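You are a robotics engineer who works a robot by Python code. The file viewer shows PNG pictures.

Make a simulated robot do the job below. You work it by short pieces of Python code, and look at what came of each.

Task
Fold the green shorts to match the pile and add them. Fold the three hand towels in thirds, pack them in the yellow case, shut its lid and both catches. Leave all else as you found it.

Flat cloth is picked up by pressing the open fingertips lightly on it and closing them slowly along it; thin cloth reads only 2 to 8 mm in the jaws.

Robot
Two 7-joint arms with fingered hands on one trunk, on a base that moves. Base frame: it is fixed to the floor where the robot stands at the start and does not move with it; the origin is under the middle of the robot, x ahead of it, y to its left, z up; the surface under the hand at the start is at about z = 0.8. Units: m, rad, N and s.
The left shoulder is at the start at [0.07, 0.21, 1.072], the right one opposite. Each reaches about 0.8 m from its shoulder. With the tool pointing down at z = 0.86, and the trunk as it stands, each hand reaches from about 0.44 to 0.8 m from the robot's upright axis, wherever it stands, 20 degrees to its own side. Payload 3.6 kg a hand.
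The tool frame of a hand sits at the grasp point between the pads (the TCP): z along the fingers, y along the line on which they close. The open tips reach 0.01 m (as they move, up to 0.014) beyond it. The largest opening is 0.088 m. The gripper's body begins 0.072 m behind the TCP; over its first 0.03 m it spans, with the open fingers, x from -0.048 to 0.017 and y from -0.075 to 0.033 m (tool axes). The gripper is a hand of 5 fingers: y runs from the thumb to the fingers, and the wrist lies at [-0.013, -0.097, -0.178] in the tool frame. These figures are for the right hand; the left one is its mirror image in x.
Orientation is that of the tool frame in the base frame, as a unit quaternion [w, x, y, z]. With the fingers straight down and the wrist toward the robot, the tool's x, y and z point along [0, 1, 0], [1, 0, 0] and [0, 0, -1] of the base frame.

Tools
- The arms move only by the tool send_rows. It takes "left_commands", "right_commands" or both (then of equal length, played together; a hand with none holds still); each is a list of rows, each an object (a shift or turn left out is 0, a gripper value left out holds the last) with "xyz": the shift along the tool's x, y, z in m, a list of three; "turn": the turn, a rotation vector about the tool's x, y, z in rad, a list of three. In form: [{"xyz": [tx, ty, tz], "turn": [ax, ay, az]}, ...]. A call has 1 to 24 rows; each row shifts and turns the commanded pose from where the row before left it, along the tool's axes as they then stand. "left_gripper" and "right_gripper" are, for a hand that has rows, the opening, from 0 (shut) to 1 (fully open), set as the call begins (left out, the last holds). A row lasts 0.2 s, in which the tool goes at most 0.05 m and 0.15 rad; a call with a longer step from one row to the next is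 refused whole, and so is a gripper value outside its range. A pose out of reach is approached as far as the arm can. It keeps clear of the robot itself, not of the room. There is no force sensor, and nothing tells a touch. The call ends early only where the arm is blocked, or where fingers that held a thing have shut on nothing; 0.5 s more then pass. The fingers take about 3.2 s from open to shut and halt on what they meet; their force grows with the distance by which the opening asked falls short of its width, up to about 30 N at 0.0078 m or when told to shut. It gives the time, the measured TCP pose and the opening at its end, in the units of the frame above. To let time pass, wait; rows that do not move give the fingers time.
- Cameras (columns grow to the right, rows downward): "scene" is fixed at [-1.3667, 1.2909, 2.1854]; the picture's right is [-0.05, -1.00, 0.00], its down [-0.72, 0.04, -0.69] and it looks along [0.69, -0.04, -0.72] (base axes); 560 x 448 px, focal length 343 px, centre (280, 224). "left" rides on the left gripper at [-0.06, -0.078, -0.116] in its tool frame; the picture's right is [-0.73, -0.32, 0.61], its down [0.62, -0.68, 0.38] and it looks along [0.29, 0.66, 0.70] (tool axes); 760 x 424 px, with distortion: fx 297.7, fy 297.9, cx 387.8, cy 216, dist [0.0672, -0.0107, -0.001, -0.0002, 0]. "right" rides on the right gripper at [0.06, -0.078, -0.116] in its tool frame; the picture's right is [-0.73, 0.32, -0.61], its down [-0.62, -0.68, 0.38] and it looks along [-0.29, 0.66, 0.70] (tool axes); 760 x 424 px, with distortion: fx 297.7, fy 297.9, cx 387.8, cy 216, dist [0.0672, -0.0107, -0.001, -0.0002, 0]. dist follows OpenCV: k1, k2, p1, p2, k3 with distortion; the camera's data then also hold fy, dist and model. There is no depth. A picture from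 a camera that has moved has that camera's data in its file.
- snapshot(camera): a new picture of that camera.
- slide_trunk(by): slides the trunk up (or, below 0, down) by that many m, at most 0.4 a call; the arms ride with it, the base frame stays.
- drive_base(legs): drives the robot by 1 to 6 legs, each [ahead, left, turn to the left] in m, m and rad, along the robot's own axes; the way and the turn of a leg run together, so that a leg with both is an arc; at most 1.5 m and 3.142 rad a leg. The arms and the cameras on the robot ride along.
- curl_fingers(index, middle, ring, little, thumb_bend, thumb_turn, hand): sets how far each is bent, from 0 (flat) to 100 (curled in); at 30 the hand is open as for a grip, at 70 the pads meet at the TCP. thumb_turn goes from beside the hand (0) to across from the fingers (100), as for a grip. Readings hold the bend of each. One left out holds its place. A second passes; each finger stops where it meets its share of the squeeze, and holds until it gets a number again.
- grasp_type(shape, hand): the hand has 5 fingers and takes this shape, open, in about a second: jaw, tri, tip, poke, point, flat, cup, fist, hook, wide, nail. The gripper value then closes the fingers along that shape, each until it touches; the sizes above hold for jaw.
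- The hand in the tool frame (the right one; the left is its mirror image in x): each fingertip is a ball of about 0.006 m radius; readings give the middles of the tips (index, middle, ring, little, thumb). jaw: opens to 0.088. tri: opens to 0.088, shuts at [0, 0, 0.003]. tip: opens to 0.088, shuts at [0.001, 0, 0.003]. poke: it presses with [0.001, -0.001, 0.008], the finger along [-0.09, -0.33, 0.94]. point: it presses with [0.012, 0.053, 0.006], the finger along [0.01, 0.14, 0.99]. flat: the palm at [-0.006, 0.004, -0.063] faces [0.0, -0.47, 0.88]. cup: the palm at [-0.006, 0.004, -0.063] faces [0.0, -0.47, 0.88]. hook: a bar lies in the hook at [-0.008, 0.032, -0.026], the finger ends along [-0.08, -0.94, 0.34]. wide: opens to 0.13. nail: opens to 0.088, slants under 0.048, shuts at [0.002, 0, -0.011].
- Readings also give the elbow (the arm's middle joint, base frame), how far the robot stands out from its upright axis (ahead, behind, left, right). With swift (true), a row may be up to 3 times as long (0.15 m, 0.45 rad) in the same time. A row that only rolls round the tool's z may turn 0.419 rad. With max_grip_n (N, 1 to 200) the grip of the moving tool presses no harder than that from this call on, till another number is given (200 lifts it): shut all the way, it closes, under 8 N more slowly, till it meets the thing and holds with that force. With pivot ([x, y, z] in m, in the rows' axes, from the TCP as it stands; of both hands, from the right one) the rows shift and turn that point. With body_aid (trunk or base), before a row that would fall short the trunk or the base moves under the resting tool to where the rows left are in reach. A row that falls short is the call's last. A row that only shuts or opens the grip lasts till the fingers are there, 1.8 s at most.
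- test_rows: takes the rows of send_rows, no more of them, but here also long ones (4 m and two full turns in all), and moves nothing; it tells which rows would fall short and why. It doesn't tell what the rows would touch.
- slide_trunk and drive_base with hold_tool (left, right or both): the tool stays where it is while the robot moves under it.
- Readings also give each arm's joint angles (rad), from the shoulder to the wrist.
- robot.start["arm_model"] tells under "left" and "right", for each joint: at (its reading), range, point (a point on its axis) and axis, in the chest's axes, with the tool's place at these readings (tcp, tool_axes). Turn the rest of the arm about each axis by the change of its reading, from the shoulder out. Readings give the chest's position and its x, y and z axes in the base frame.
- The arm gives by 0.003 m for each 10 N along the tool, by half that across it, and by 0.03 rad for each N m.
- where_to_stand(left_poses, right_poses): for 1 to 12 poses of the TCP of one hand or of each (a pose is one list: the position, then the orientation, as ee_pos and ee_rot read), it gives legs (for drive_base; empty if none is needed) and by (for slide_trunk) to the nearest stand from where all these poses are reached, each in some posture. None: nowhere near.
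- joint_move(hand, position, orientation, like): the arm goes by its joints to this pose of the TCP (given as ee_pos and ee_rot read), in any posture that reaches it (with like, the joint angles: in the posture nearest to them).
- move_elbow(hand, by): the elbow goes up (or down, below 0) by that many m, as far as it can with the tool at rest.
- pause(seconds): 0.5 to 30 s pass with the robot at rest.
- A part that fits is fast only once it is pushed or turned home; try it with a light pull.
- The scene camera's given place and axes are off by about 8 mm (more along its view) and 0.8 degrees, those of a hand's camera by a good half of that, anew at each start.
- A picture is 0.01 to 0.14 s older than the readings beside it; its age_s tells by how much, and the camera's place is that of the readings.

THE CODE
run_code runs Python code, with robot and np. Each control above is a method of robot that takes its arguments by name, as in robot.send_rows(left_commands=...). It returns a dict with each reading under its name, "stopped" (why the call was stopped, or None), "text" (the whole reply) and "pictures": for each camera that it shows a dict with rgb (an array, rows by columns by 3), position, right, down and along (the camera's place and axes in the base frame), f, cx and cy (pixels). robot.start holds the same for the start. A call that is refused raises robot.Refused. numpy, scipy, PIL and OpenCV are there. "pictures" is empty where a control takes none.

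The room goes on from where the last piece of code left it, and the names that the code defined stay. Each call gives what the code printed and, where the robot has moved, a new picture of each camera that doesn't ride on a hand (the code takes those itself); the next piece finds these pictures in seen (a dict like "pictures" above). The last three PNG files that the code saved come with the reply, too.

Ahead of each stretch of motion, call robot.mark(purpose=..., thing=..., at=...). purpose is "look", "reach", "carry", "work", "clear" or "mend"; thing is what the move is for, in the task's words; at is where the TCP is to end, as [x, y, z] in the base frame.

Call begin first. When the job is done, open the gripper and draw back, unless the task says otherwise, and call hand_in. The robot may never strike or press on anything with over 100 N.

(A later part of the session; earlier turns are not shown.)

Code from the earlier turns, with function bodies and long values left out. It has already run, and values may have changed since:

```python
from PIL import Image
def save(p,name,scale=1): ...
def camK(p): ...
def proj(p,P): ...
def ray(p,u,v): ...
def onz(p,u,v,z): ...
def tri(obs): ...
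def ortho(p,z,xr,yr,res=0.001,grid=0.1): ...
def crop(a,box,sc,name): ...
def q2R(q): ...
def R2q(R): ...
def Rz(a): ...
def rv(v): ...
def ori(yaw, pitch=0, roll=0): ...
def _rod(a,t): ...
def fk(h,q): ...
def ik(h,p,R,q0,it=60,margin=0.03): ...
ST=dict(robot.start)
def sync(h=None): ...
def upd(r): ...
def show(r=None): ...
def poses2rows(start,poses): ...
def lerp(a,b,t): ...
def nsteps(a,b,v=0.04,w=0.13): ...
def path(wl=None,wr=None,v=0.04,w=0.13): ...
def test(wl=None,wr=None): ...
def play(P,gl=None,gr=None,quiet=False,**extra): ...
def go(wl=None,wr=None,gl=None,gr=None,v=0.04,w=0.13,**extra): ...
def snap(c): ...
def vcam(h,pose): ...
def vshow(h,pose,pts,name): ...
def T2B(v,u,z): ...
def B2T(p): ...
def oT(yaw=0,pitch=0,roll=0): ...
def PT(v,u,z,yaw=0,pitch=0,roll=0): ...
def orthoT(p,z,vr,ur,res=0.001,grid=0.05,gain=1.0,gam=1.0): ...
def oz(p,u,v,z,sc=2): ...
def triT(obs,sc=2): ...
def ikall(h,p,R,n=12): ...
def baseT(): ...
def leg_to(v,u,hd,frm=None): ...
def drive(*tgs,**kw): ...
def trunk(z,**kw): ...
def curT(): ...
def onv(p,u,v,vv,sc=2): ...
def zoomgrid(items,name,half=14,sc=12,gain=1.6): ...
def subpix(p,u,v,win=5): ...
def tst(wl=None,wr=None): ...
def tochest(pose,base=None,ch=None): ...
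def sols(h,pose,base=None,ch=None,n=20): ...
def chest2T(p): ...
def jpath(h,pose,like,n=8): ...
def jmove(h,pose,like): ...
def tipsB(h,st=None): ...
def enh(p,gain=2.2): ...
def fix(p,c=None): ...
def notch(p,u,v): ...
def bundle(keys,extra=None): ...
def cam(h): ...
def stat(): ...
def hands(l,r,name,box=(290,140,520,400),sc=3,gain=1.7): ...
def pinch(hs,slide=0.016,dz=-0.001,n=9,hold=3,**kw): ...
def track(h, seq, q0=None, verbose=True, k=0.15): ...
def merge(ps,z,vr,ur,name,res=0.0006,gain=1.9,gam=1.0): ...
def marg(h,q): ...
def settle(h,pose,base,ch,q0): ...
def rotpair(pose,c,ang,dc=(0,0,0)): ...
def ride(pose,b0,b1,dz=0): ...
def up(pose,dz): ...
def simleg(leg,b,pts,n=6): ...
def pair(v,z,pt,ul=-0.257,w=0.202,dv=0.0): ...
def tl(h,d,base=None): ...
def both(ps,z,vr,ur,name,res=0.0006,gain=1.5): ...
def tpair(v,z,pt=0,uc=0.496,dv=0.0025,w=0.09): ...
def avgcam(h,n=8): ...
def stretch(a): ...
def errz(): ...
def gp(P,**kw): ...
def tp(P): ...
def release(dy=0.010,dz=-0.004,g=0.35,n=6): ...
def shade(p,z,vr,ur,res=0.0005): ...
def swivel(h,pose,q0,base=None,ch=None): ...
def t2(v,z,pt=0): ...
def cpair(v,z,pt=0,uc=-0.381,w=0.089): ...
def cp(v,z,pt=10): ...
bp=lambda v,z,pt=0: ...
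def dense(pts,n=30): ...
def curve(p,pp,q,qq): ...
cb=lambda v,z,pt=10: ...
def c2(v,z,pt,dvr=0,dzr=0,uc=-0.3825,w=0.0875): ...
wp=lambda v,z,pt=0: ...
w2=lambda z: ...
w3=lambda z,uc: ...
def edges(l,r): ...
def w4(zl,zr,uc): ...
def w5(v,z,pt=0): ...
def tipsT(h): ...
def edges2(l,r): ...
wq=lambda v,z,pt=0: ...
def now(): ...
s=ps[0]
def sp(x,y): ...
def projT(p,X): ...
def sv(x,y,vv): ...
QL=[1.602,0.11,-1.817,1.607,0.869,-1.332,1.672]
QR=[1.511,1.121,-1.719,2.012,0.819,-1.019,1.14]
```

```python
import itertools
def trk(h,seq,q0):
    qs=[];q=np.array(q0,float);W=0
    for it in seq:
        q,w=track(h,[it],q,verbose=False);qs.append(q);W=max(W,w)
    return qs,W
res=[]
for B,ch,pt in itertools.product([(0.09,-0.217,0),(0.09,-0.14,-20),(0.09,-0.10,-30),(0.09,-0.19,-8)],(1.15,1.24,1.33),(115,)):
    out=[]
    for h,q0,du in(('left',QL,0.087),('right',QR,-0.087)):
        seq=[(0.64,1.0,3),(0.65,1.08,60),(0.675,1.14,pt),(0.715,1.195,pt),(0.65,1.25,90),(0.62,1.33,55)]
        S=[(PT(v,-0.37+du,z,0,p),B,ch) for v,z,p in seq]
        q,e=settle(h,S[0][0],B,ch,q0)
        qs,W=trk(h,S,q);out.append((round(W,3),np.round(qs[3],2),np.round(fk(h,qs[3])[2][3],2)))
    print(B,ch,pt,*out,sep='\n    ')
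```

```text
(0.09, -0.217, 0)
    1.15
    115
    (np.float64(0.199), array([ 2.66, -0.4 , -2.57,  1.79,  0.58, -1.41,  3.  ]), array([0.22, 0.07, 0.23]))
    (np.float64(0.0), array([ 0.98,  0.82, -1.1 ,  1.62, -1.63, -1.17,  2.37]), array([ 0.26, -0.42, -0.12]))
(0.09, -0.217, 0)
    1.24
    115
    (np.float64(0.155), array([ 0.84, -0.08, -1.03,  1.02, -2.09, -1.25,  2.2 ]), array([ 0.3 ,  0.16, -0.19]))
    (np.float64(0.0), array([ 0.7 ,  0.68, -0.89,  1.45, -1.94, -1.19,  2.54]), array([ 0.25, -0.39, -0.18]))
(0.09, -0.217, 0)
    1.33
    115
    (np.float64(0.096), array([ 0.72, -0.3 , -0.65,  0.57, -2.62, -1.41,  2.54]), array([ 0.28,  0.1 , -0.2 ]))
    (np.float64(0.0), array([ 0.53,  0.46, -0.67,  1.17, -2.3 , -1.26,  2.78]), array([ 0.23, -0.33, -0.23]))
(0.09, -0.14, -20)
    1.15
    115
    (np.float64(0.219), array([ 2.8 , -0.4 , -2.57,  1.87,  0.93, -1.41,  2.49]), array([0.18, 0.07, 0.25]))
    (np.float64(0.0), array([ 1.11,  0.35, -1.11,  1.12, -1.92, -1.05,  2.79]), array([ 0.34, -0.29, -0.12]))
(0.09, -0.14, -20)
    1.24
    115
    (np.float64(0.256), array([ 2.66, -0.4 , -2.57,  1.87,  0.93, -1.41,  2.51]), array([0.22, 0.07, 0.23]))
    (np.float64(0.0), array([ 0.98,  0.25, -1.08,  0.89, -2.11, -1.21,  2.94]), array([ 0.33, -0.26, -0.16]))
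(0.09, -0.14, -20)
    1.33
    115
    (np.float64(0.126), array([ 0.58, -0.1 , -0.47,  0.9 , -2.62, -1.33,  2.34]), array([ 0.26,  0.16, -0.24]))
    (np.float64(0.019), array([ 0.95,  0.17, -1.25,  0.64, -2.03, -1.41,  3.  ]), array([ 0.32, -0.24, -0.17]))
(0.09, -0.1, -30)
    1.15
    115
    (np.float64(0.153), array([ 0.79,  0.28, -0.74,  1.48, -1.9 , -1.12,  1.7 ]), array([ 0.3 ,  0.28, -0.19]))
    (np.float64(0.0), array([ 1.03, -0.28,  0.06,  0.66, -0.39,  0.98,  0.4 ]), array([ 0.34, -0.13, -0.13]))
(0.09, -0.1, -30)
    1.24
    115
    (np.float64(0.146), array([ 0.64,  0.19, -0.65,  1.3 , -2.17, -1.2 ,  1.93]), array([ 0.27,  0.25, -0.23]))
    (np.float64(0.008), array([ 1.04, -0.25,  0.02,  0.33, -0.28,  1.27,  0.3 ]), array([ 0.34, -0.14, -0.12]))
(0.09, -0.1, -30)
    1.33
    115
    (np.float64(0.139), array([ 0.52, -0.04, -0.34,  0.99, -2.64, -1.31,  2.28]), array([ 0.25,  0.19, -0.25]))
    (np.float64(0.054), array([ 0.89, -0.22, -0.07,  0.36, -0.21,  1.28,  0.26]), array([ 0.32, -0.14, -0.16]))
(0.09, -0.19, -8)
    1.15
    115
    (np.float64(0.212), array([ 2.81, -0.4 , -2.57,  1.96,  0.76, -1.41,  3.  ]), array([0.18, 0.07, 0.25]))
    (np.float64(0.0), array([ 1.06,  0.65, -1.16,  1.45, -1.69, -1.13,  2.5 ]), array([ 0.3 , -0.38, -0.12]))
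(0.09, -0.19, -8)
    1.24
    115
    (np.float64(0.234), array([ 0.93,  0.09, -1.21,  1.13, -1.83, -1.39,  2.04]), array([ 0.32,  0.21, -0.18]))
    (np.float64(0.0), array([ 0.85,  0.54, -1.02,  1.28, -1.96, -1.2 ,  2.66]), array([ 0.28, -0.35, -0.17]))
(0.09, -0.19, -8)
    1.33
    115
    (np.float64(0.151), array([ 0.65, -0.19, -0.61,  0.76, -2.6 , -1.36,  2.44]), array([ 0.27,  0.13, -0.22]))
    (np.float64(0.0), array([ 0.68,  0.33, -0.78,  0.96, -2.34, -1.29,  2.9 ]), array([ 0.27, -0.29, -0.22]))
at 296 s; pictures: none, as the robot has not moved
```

```python
sync()
b=baseT();print(b)
def rp(a,lat,z,pt,yl=0,yr=0,w=0.087,b=None):
    b=baseT() if b is None else b
    return PT(b[0]+a,b[1]+lat+w,z,yl,pt),PT(b[0]+a,b[1]+lat-w,z,yr,pt)
for a in(0.62,0.66):
  for w in(0.087,0.13):
    P=[rp(0.595,-0.15,0.87,0),rp(a,-0.04,1.0,25,w=w),rp(a,0,1.06,60,w=w),rp(a-0.01,0,1.12,100,w=w),rp(0.585,-0.153,1.14,115),rp(0.625,-0.153,1.195,115)]
    print(a,w,tp(P))
    for h,i in(('left',0),('right',1)): track(h,[(p[i],None,None) for p in P])
```

```text
[-0.18104331  1.2170451   0.02715625]
0.62 0.087 every row is in reach
   left [ 1.28  0.03 -1.79  1.13  0.72 -1.06  1.44] err 0.000 elbow [ 0.36  0.19 -0.09]
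   left [ 1.5   0.46 -1.85  1.73  0.3  -1.19  1.72] err 0.000 elbow [ 0.35  0.32 -0.03]
   left [ 1.29  0.61 -1.8   1.86 -0.53 -1.37  1.9 ] err 0.000 elbow [ 0.32  0.36 -0.08]
   left [ 0.83  0.5  -1.32  1.55 -1.57 -1.32  2.09] err 0.000 elbow [ 0.28  0.33 -0.18]
   left [ 0.73 -0.04 -1.11  1.09 -2.12 -1.35  2.17] err 0.000 elbow [ 0.28  0.17 -0.22]
   left [ 0.82 -0.09 -0.99  1.03 -2.13 -1.23  2.2 ] err 0.000 elbow [ 0.3   0.16 -0.19]
   right [ 1.28  0.82 -1.76  1.54  0.73 -0.79  1.16] err 0.000 elbow [ 0.29 -0.42 -0.07]
   right [ 1.32  0.7  -1.62  1.83  0.22 -1.13  1.51] err 0.000 elbow [ 0.31 -0.39 -0.06]
   right [ 1.1   0.62 -1.56  1.86 -0.61 -1.29  1.75] err 0.000 elbow [ 0.31 -0.37 -0.12]
   right [ 0.79  0.48 -1.26  1.55 -1.61 -1.28  2.08] err 0.000 elbow [ 0.28 -0.33 -0.19]
   right [ 0.56  0.71 -0.91  1.51 -1.99 -1.31  2.52] err 0.000 elbow [ 0.22 -0.39 -0.2 ]
   right [ 0.66  0.65 -0.81  1.47 -1.99 -1.14  2.55] err 0.000 elbow [ 0.24 -0.38 -0.19]
0.62 0.13 every row is in reach
   left [ 1.28  0.03 -1.79  1.13  0.72 -1.06  1.44] err 0.000 elbow [ 0.36  0.19 -0.09]
   left [ 1.49  0.59 -1.84  1.79  0.27 -1.14  1.69] err 0.000 elbow [ 0.34  0.36 -0.03]
   left [ 1.27  0.74 -1.77  1.9  -0.58 -1.29  1.92] err 0.000 elbow [ 0.3   0.39 -0.08]
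   left [ 0.84  0.61 -1.34  1.59 -1.55 -1.33  2.16] err 0.000 elbow [ 0.27  0.36 -0.17]
   left [ 0.71 -0.04 -1.08  1.09 -2.15 -1.34  2.18] err 0.000 elbow [ 0.28  0.17 -0.22]
   left [ 0.82 -0.09 -0.98  1.03 -2.15 -1.22  2.21] err 0.000 elbow [ 0.3   0.16 -0.19]
   right [ 1.28  0.82 -1.76  1.54  0.73 -0.79  1.16] err 0.000 elbow [ 0.29 -0.42 -0.07]
   right [ 1.31  0.82 -1.61  1.85  0.23 -1.04  1.48] err 0.000 elbow [ 0.29 -0.42 -0.06]
   right [ 1.08  0.74 -1.53  1.9  -0.63 -1.22  1.78] err 0.000 elbow [ 0.29 -0.4  -0.12]
   right [ 0.79  0.59 -1.26  1.6  -1.59 -1.28  2.14] err 0.000 elbow [ 0.27 -0.36 -0.18]
   right [ 0.6   0.73 -0.97  1.51 -1.95 -1.34  2.51] err 0.000 elbow [ 0.22 -0.4  -0.19]
   right [ 0.68  0.66 -0.84  1.47 -1.97 -1.16  2.54] err 0.000 elbow [ 0.24 -0.38 -0.19]
0.66 0.087 every row is in reach
   left [ 1.28  0.03 -1.79  1.13  0.72 -1.06  1.44] err 0.000 elbow [ 0.36  0.19 -0.09]
   left [ 1.47  0.41 -1.81  1.55  0.32 -1.08  1.64] err 0.000 elbow [ 0.36  0.3  -0.03]
   left [ 1.3   0.56 -1.77  1.69 -0.52 -1.26  1.94] err 0.000 elbow [ 0.33  0.35 -0.08]
   left [ 0.94  0.43 -1.4   1.36 -1.51 -1.33  2.2 ] err 0.000 elbow [ 0.31  0.31 -0.17]
   left [ 0.73 -0.04 -1.11  1.09 -2.12 -1.35  2.17] err 0.000 elbow [ 0.28  0.17 -0.22]
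   left [ 0.82 -0.09 -0.99  1.03 -2.13 -1.23  2.2 ] err 0.000 elbow [ 0.3   0.16 -0.19]
   right [ 1.28  0.82 -1.76  1.54  0.73 -0.79  1.16] err 0.000 elbow [ 0.29 -0.42 -0.07]
   right [ 1.33  0.63 -1.61  1.64  0.26 -1.02  1.46] err 0.000 elbow [ 0.32 -0.37 -0.06]
   right [ 1.13  0.56 -1.55  1.69 -0.59 -1.19  1.79] err 0.000 elbow [ 0.32 -0.35 -0.12]
   right [ 0.89  0.42 -1.33  1.36 -1.56 -1.29  2.18] err 0.000 elbow [ 0.3  -0.31 -0.18]
   right [ 0.57  0.72 -0.92  1.51 -1.98 -1.32  2.52] err 0.000 elbow [ 0.22 -0.4  -0.2 ]
   right [ 0.66  0.66 -0.82  1.47 -1.99 -1.15  2.54] err 0.000 elbow [ 0.24 -0.38 -0.19]
0.66 0.13 every row is in reach
   left [ 1.28  0.03 -1.79  1.13  0.72 -1.06  1.44] err 0.000 elbow [ 0.36  0.19 -0.09]
   left [ 1.47  0.53 -1.8   1.61  0.3  -1.03  1.62] err 0.000 elbow [ 0.34  0.34 -0.03]
   left [ 1.27  0.68 -1.72  1.74 -0.57 -1.18  1.95] err 0.000 elbow [ 0.31  0.38 -0.08]
   left [ 0.93  0.54 -1.4   1.41 -1.51 -1.33  2.26] err 0.000 elbow [ 0.29  0.34 -0.16]
   left [ 0.71 -0.04 -1.08  1.09 -2.15 -1.34  2.18] err 0.000 elbow [ 0.28  0.17 -0.22]
   left [ 0.82 -0.09 -0.98  1.03 -2.14 -1.22  2.21] err 0.000 elbow [ 0.3   0.16 -0.19]
   right [ 1.28  0.82 -1.76  1.54  0.73 -0.79  1.16] err 0.000 elbow [ 0.29 -0.42 -0.07]
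   right [ 1.32  0.74 -1.6   1.67  0.27 -0.94  1.43] err 0.000 elbow [ 0.31 -0.4  -0.06]
   right [ 1.1   0.68 -1.5   1.74 -0.62 -1.11  1.81] err 0.000 elbow [ 0.3  -0.38 -0.12]
   right [ 0.88  0.53 -1.31  1.41 -1.57 -1.27  2.24] err 0.000 elbow [ 0.29 -0.34 -0.17]
   right [ 0.6   0.73 -0.97  1.51 -1.95 -1.35  2.51] err 0.000 elbow [ 0.22 -0.4  -0.19]
   right [ 0.68  0.67 -0.84  1.47 -1.97 -1.16  2.54] err 0.000 elbow [ 0.24 -0.38 -0.19]
at 296 s; pictures: scene
```

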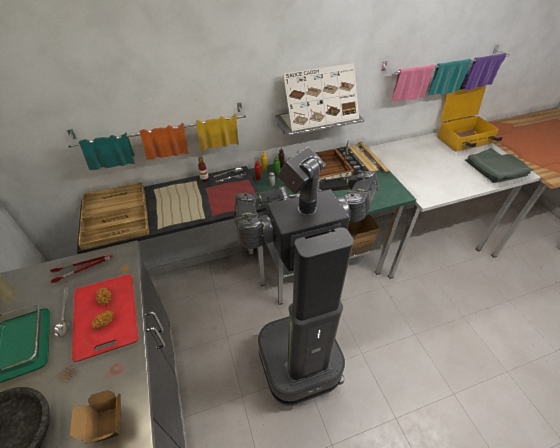

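```python
robot.mark(purpose='clear',thing='white napkin',at=[float(x) for x in T2B(0.454,1.217,1.06)])
P=[rp(0.592,-0.158,0.855,0,w=0.089),rp(0.635,-0.04,1.0,25,w=0.11),rp(0.635,0,1.05,55,w=0.11)]
print(tp(P))
gp(P,gl=0.45,gr=0.45,v=[0.02,0.045,0.045],w=0.14)
stat();print(ST['left_joint angles'],ST['right_joint angles'])
l=avgcam('left',4);r=avgcam('right',4);save(l,'l.png',2);save(r,'r.png',2)
```

```text
every row is in reach
left [0.4541 1.3274 1.0491] err [ 0.0001  0.0004 -0.0009] rot [ 0.002 -0.002 -0.002] op 0.0397 tips [[-0.0055, 0.0268, 0.0034], [0.0087, 0.0258, 0.0033], [0.0002, -0.0276, 0.0021]]
right [0.4548 1.1073 1.0495] err [ 0.0008  0.0003 -0.0005] rot [ 0.004 -0.004 -0.   ] op 0.0394 tips [[0.0051, 0.0256, 0.0031], [-0.0089, 0.0263, 0.0031], [-0.0008, -0.027, 0.003]]
[1.332, 0.654, -1.808, 1.843, -0.433, -1.283, 1.908] [1.194, 0.674, -1.63, 1.843, -0.476, -1.237, 1.791]
at 299 s; pictures: scene, l.png, r.png
```

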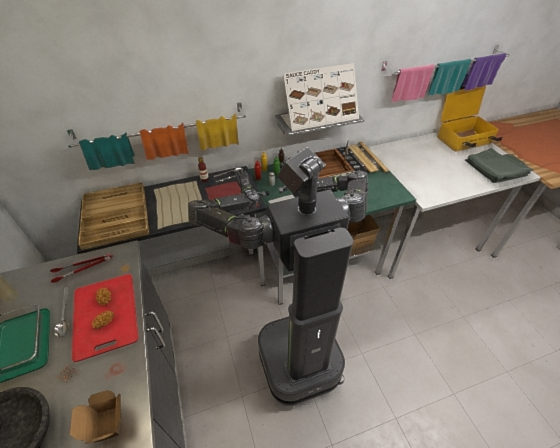

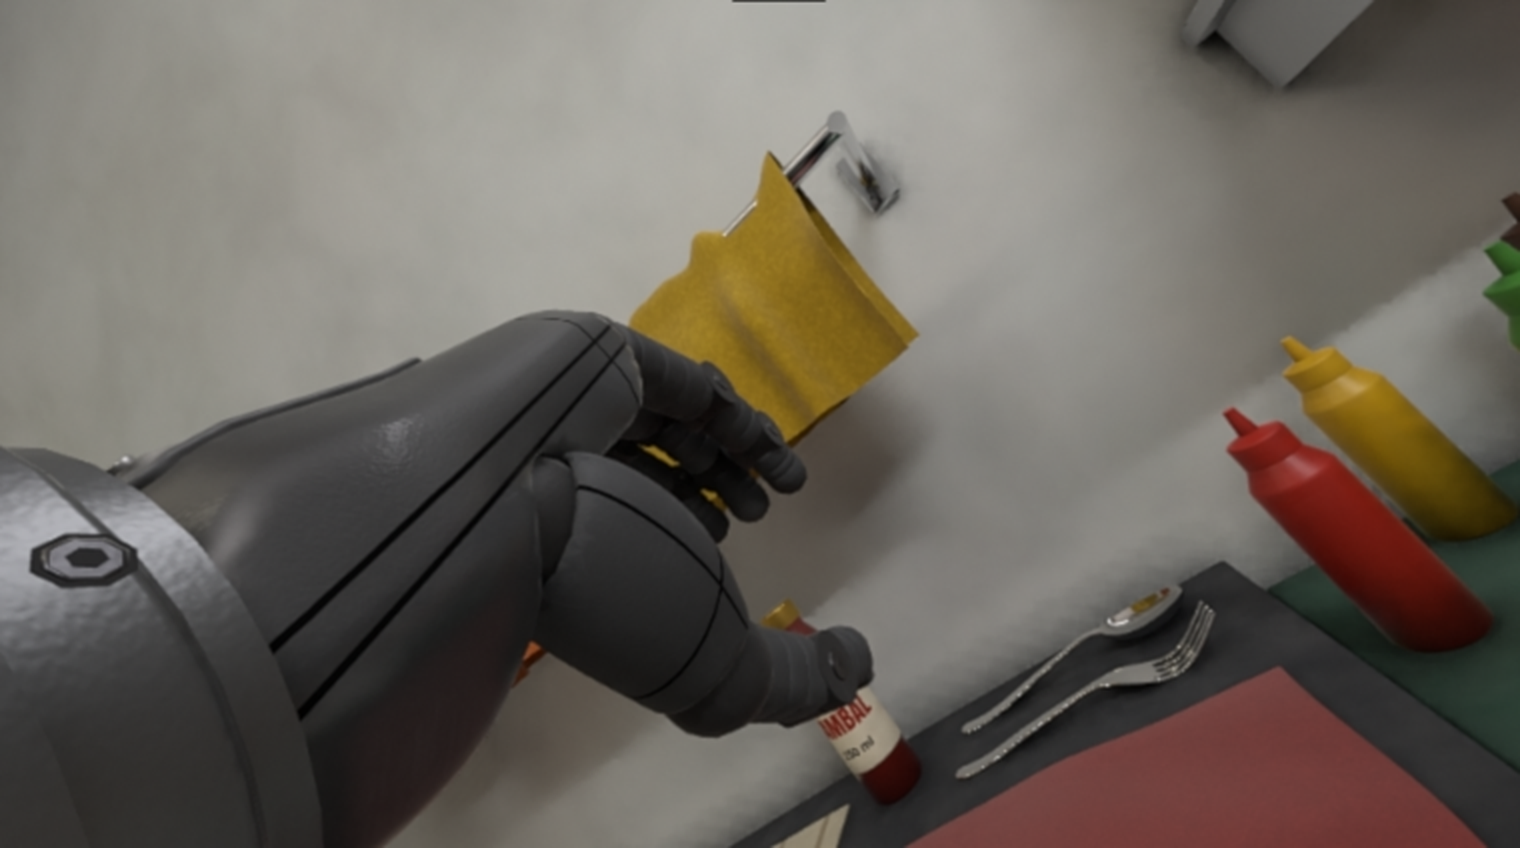

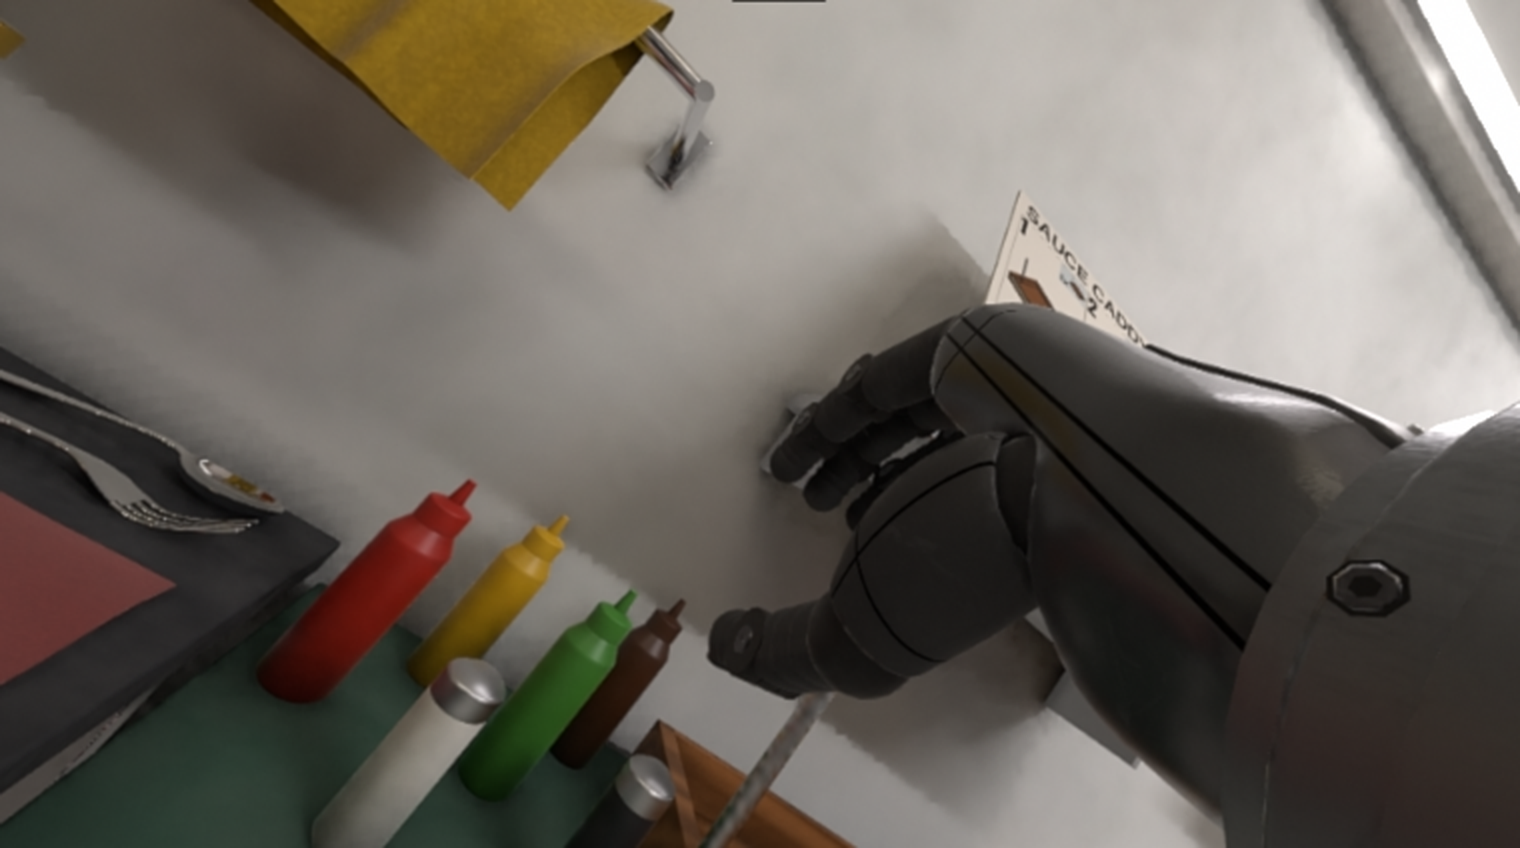

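```python
P=[rp(0.62,0,1.12,95,w=0.11),rp(0.56,-0.153,1.18,115,w=0.087)]
t=tp(P+[rp(0.625,-0.153,1.18,122,w=0.087),rp(0.625,-0.153,1.205,122,w=0.087)]);print(t)
if t.startswith('every row'):
    robot.mark(purpose='reach',thing='purple hand towel',at=[float(x) for x in T2B(0.715,-0.37,1.19)])
    gp(P,v=0.045,w=0.14)
    stat();print(ST['left_joint angles'],ST['right_joint angles'],B2T(ST['left_elbow']),B2T(ST['right_elbow']),ST['chest position'],ST['stands out'])
    for h in('left','right'): print(h,[np.round(chest2T(p),3) for p in fk(h,ST[h+'_joint angles'])[2][3:]])
```

```text
every row is in reach
left [0.3788 1.1505 1.1802] err [-0.0001 -0.0005  0.0002] rot [0.008 0.005 0.003] op 0.0397 tips [[-0.0055, 0.0268, 0.0034], [0.0087, 0.0258, 0.0033], [0.0002, -0.0276, 0.0021]]
right [0.3802 0.976  1.1793] err [ 0.0012 -0.001  -0.0007] rot [ 0.     0.004 -0.001] op 0.0394 tips [[0.0051, 0.0256, 0.0031], [-0.0089, 0.0263, 0.0031], [-0.0008, -0.027, 0.003]]
[0.73, 0.037, -1.143, 1.349, -2.021, -1.272, 1.974] [0.517, 0.81, -0.852, 1.726, -1.923, -1.246, 2.423] [0.10014671 1.41261305 1.019     ] [0.01727454 0.79945956 1.051     ] [-0.4981, 1.1232, 1.2395] [0.59, 0.27, 0.27, 0.5]
left [array([0.101, 1.41 , 1.019]), array([0.162, 1.335, 1.004]), array([0.256, 1.161, 1.019]), array([0.282, 1.161, 1.068])]
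right [array([0.018, 0.797, 1.05 ]), array([0.104, 0.837, 1.027]), array([0.258, 0.961, 1.017]), array([0.284, 0.961, 1.065])]
at 303 s; pictures: scene
```

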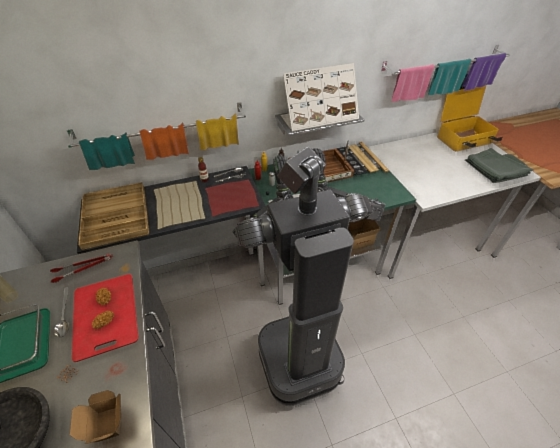

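```python
drive((-0.12,-0.06,0),(0.088,-0.217,0))
stat()
l=avgcam('left',4);r=avgcam('right',4);save(l,'l.png',2);save(r,'r.png',2)
```

```text
legs [[ 0.061 -1.277 -0.   ]
 [ 0.208 -0.157  0.   ]] now [ 0.0887 -0.23    0.4282] None
left [ 0.6496 -0.2968  1.1806] err [0. 0. 0.] rot [0. 0. 0.] op 0.0397 tips [[-0.0055, 0.0268, 0.0034], [0.0087, 0.0258, 0.0033], [0.0002, -0.0276, 0.0021]]
right [ 0.6508 -0.4716  1.1796] err [0. 0. 0.] rot [0. 0. 0.] op 0.0394 tips [[0.0051, 0.0256, 0.0031], [-0.0089, 0.0263, 0.0031], [-0.0008, -0.027, 0.003]]
at 312 s; pictures: scene, l.png, r.png
```

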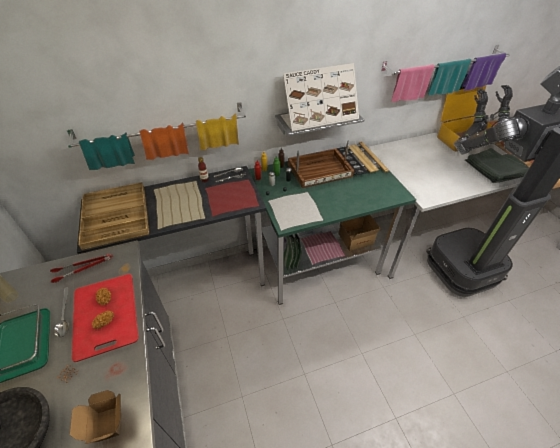

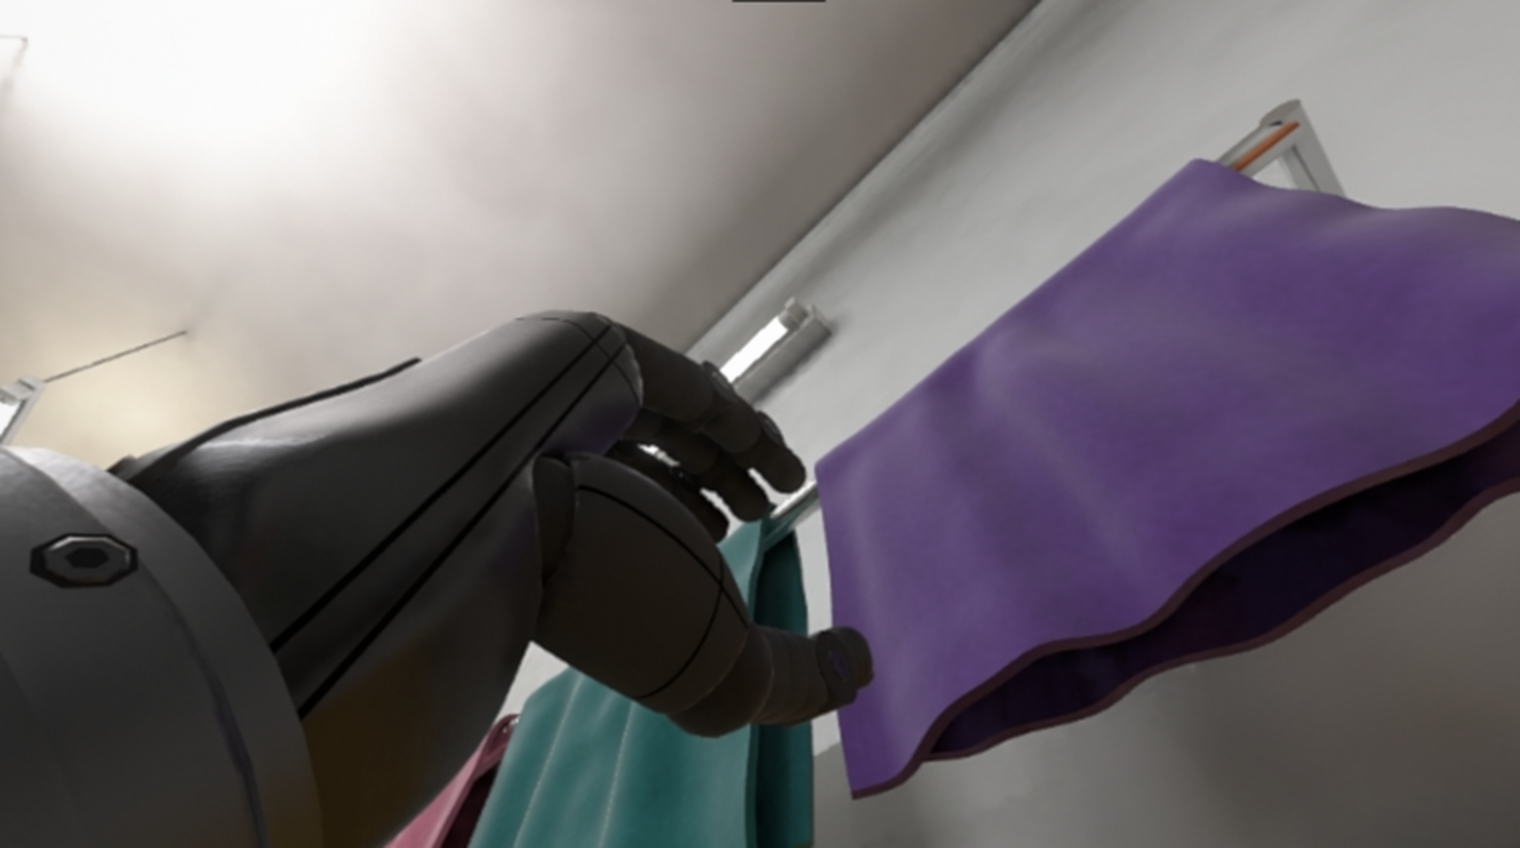

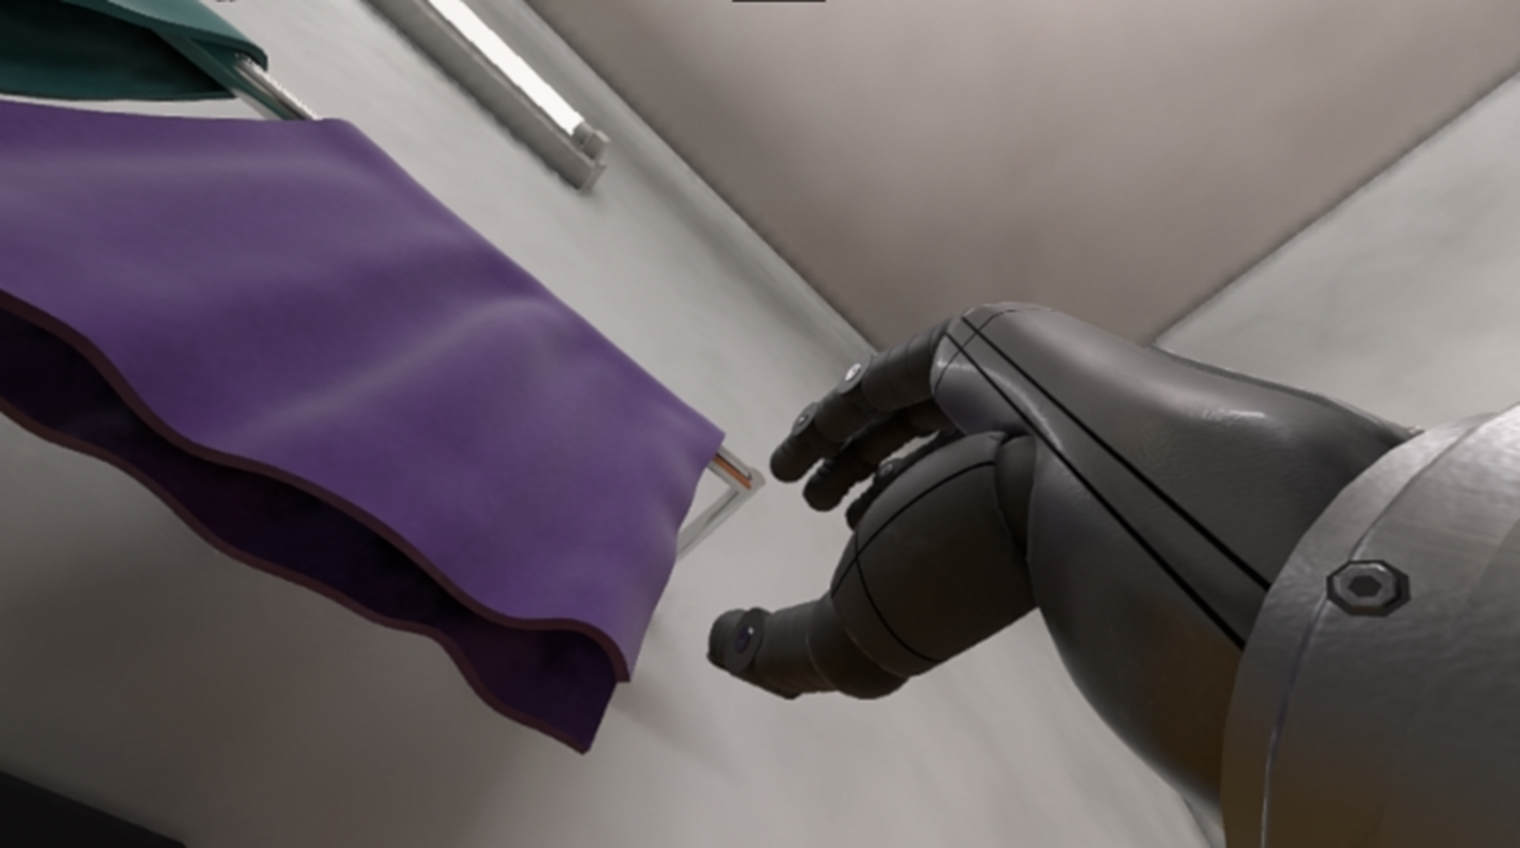

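```python
def hemmask(p):
    a=p['rgb'].astype(float);R,G,Bc=a[...,0],a[...,1],a[...,2]
    return a
vr,ur=(0.66,0.80),(-0.52,-0.22)
best=[]
for z in np.arange(1.15,1.20,0.002):
    A=orthoT(l,z,vr,(-0.45,-0.31),0.0005,grid=0).astype(float);Bq=orthoT(r,z,vr,(-0.45,-0.31),0.0005,grid=0).astype(float)
    ma=(A.sum(2)<110)&(A.sum(2)>0);mb=(Bq.sum(2)<110)&(Bq.sum(2)>0);ok=(A.sum(2)>0)&(Bq.sum(2)>0)
    best.append((round(z,3),round(((ma^mb)&ok).sum()/max(1,((ma|mb)&ok).sum()),3)))
print(best)
zb=min(best,key=lambda t:t[1])[0];print(zb)
Image.fromarray(np.vstack([orthoT(p,zb,vr,ur,0.0003,grid=0.02,gain=1.8) for p in(l,r)])).save('o.png')
print(triT([(l,1198,158),(r,724,433)]),triT([(l,816,466),(r,345,120)]),triT([(l,1300,102),(r,764,478)]))
```

```text
[(np.float64(1.15), np.float64(0.303)), (np.float64(1.152), np.float64(0.3)), (np.float64(1.154), np.float64(0.3)), (np.float64(1.156), np.float64(0.303)), (np.float64(1.158), np.float64(0.306)), (np.float64(1.16), np.float64(0.312)), (np.float64(1.162), np.float64(0.319)), (np.float64(1.164), np.float64(0.325)), (np.float64(1.166), np.float64(0.331)), (np.float64(1.168), np.float64(0.339)), (np.float64(1.17), np.float64(0.345)), (np.float64(1.172), np.float64(0.355)), (np.float64(1.174), np.float64(0.361)), (np.float64(1.176), np.float64(0.367)), (np.float64(1.178), np.float64(0.373)), (np.float64(1.18), np.float64(0.38)), (np.float64(1.182), np.float64(0.384)), (np.float64(1.184), np.float64(0.39)), (np.float64(1.186), np.float64(0.393)), (np.float64(1.188), np.float64(0.397)), (np.float64(1.19), np.float64(0.403)), (np.float64(1.192), np.float64(0.409)), (np.float64(1.194), np.float64(0.416)), (np.float64(1.196), np.float64(0.422)), (np.float64(1.198), np.float64(0.427)), (np.float64(1.2), np.float64(0.432))]
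1.152
(array([ 0.7121, -0.4794,  1.3393]), [0.0012, 0.0012]) (array([ 0.7216, -0.259 ,  1.3606]), [0.0018, 0.0018]) (array([ 0.7128, -0.5088,  1.3263]), [0.0025, 0.0025])
at 312 s; pictures: o.png
```

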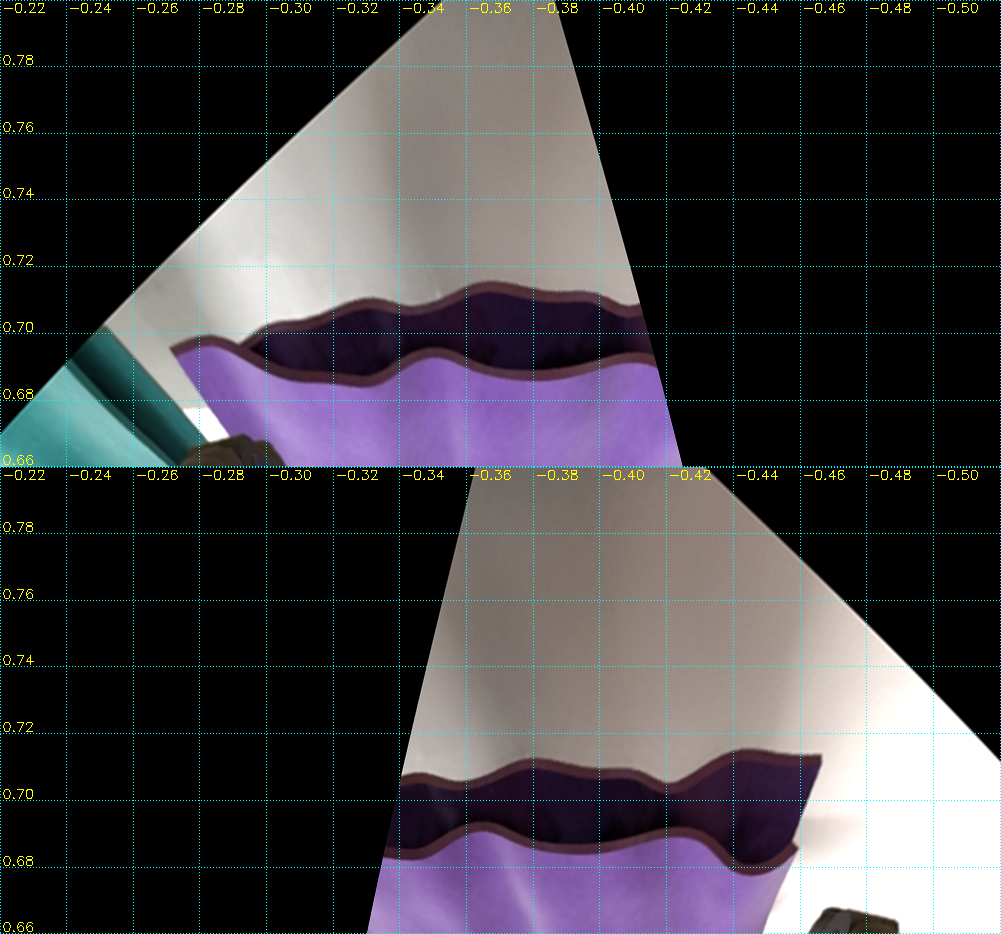

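```python
print(B2T(l['position']),B2T(r['position']))
vr,ur=(0.68,0.78),(-0.52,-0.22)
Image.fromarray(np.vstack([orthoT(p,1.181,vr,ur,0.00025,grid=0.02,gain=1.8) for p in(l,r)])).save('o.png')
crop(enh(r,1.8),(150,230,340,400),7,'c1.png')
```

```text
[ 0.5741175  -0.3576525   1.06091962] [ 0.57771736 -0.41030882  1.05659727]
at 312 s; pictures: o.png, c1.png
```

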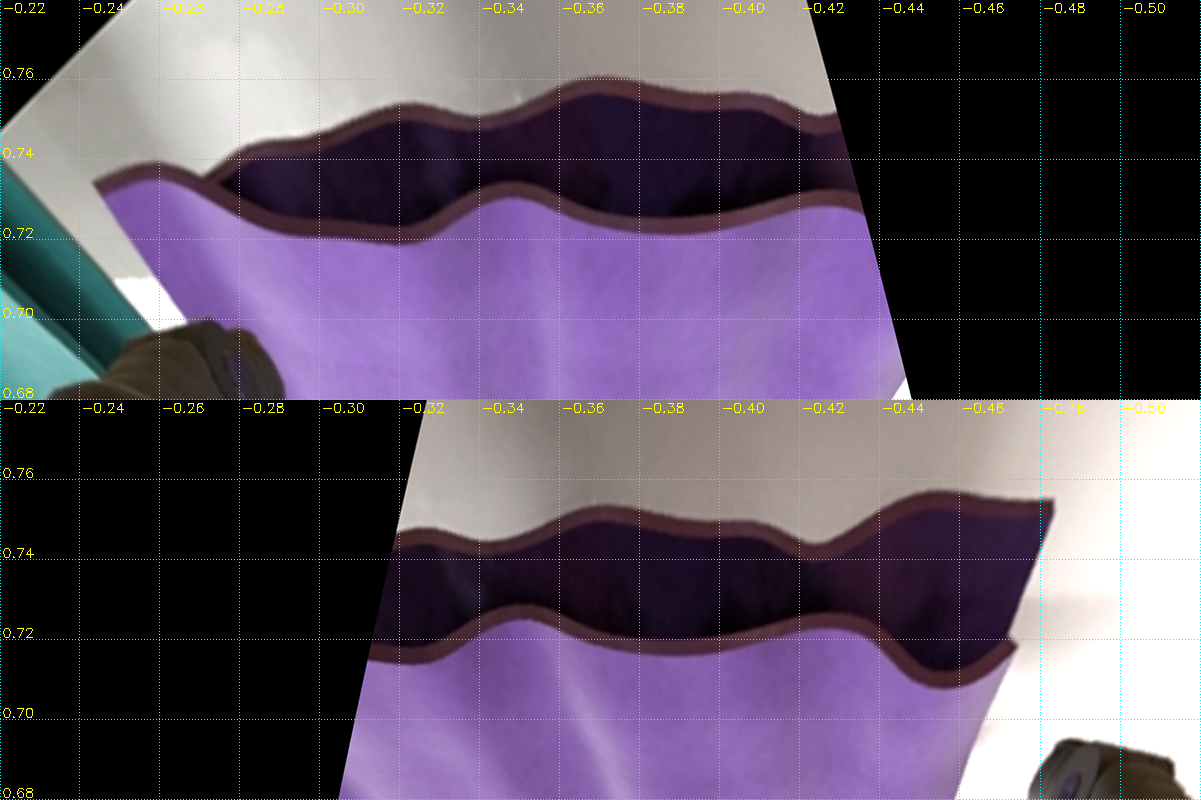

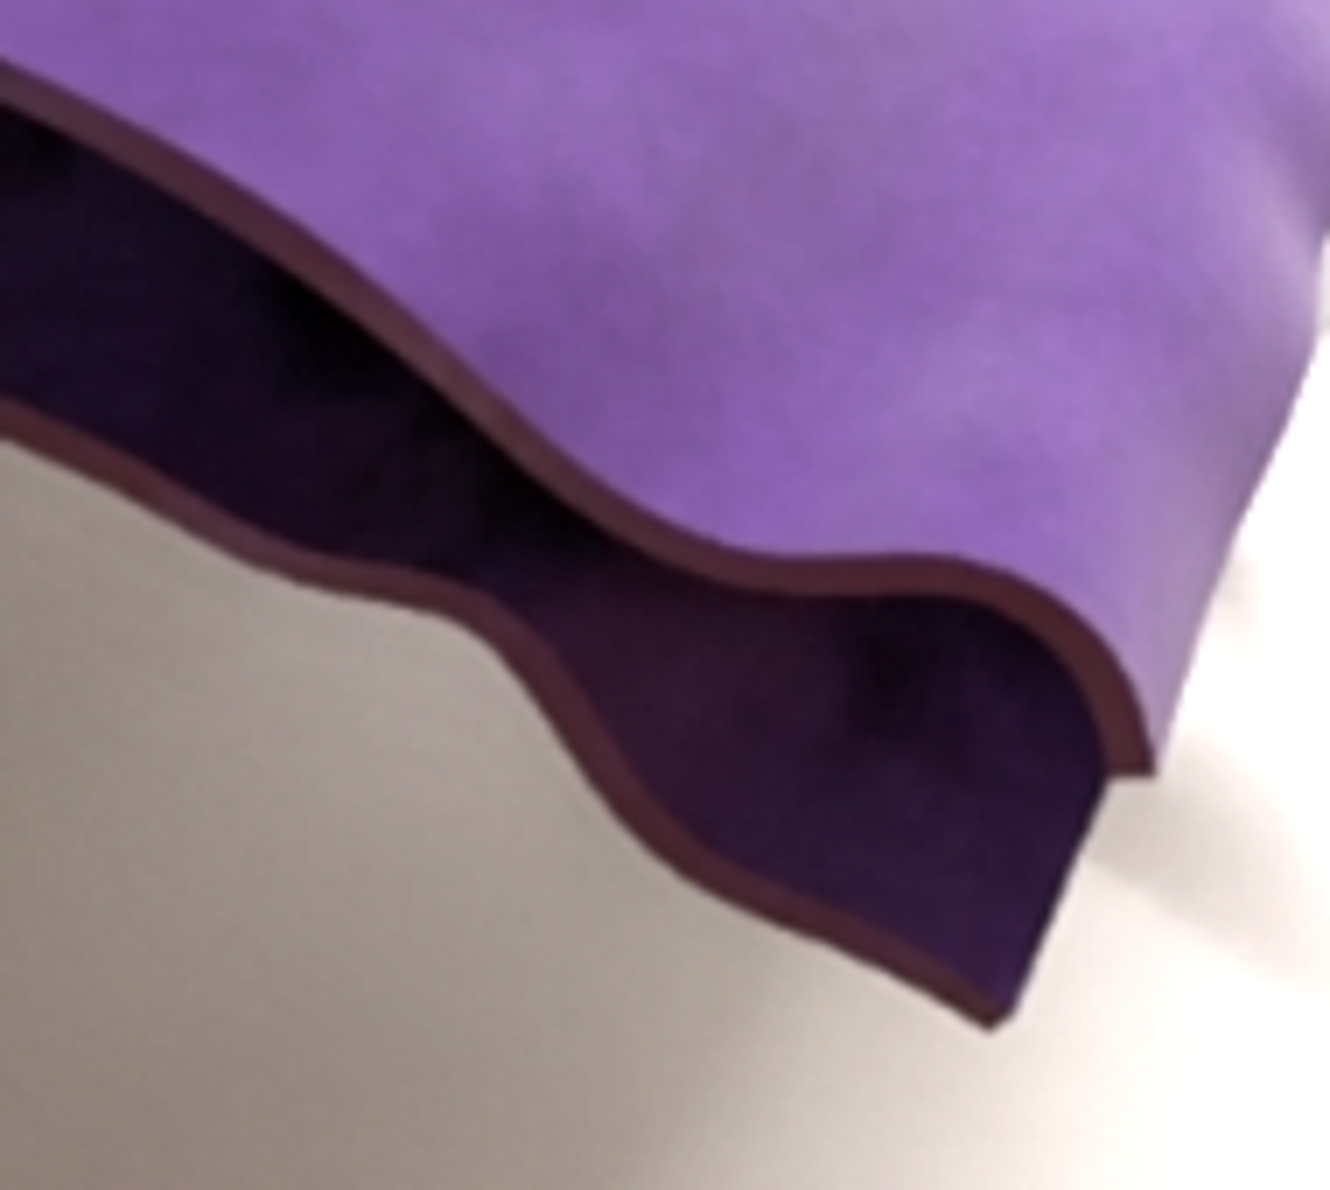

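```python
def hp(vl,vr_,z,pt,ul=-0.291,ur_=-0.459): return PT(vl,ul,z,0,pt),PT(vr_,ur_,z,0,pt)
P=[hp(0.717,0.712,1.186,120),hp(0.717,0.712,1.209,120)]
t=tp(P);print(t)
if t.startswith('every row'):
    robot.mark(purpose='reach',thing='purple hand towel',at=[float(x) for x in T2B(0.715,-0.375,1.209)])
    gp(P[:1],v=0.015)
    stat()
    l=avgcam('left',3);r=avgcam('right',3);save(l,'l.png',2);save(r,'r.png',2)
    Image.fromarray(np.vstack([orthoT(p,1.181,vr,ur,0.00025,grid=0.02,gain=1.8) for p in(l,r)])).save('o.png')
    for h in('left','right'):print(np.round(tipsT(h)+[0,0,0.006],4))
```

```text
every row is in reach
left [ 0.7175 -0.2918  1.1852] err [ 0.0005 -0.0008 -0.0008] rot [ 0.006 -0.004  0.001] op 0.0397 tips [[-0.0055, 0.0268, 0.0034], [0.0087, 0.0258, 0.0033], [0.0002, -0.0276, 0.0021]]
right [ 0.7133 -0.458   1.1862] err [0.0013 0.001  0.0002] rot [0.001 0.005 0.004] op 0.0394 tips [[0.0051, 0.0256, 0.0031], [-0.0089, 0.0263, 0.0031], [-0.0008, -0.027, 0.003]]
[[ 0.7072 -0.2973  1.2102]
 [ 0.7077 -0.2831  1.2093]
 [ 0.7044 -0.2691  1.2076]
 [ 0.6939 -0.2552  1.2044]
 [ 0.733  -0.2915  1.1623]]
[[ 0.7031 -0.4529  1.2099]
 [ 0.7029 -0.4669  1.2105]
 [ 0.6995 -0.4819  1.209 ]
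 [ 0.6914 -0.4943  1.2048]
 [ 0.7293 -0.4587  1.1643]]
at 314 s; pictures: scene, l.png, r.png, o.png
```

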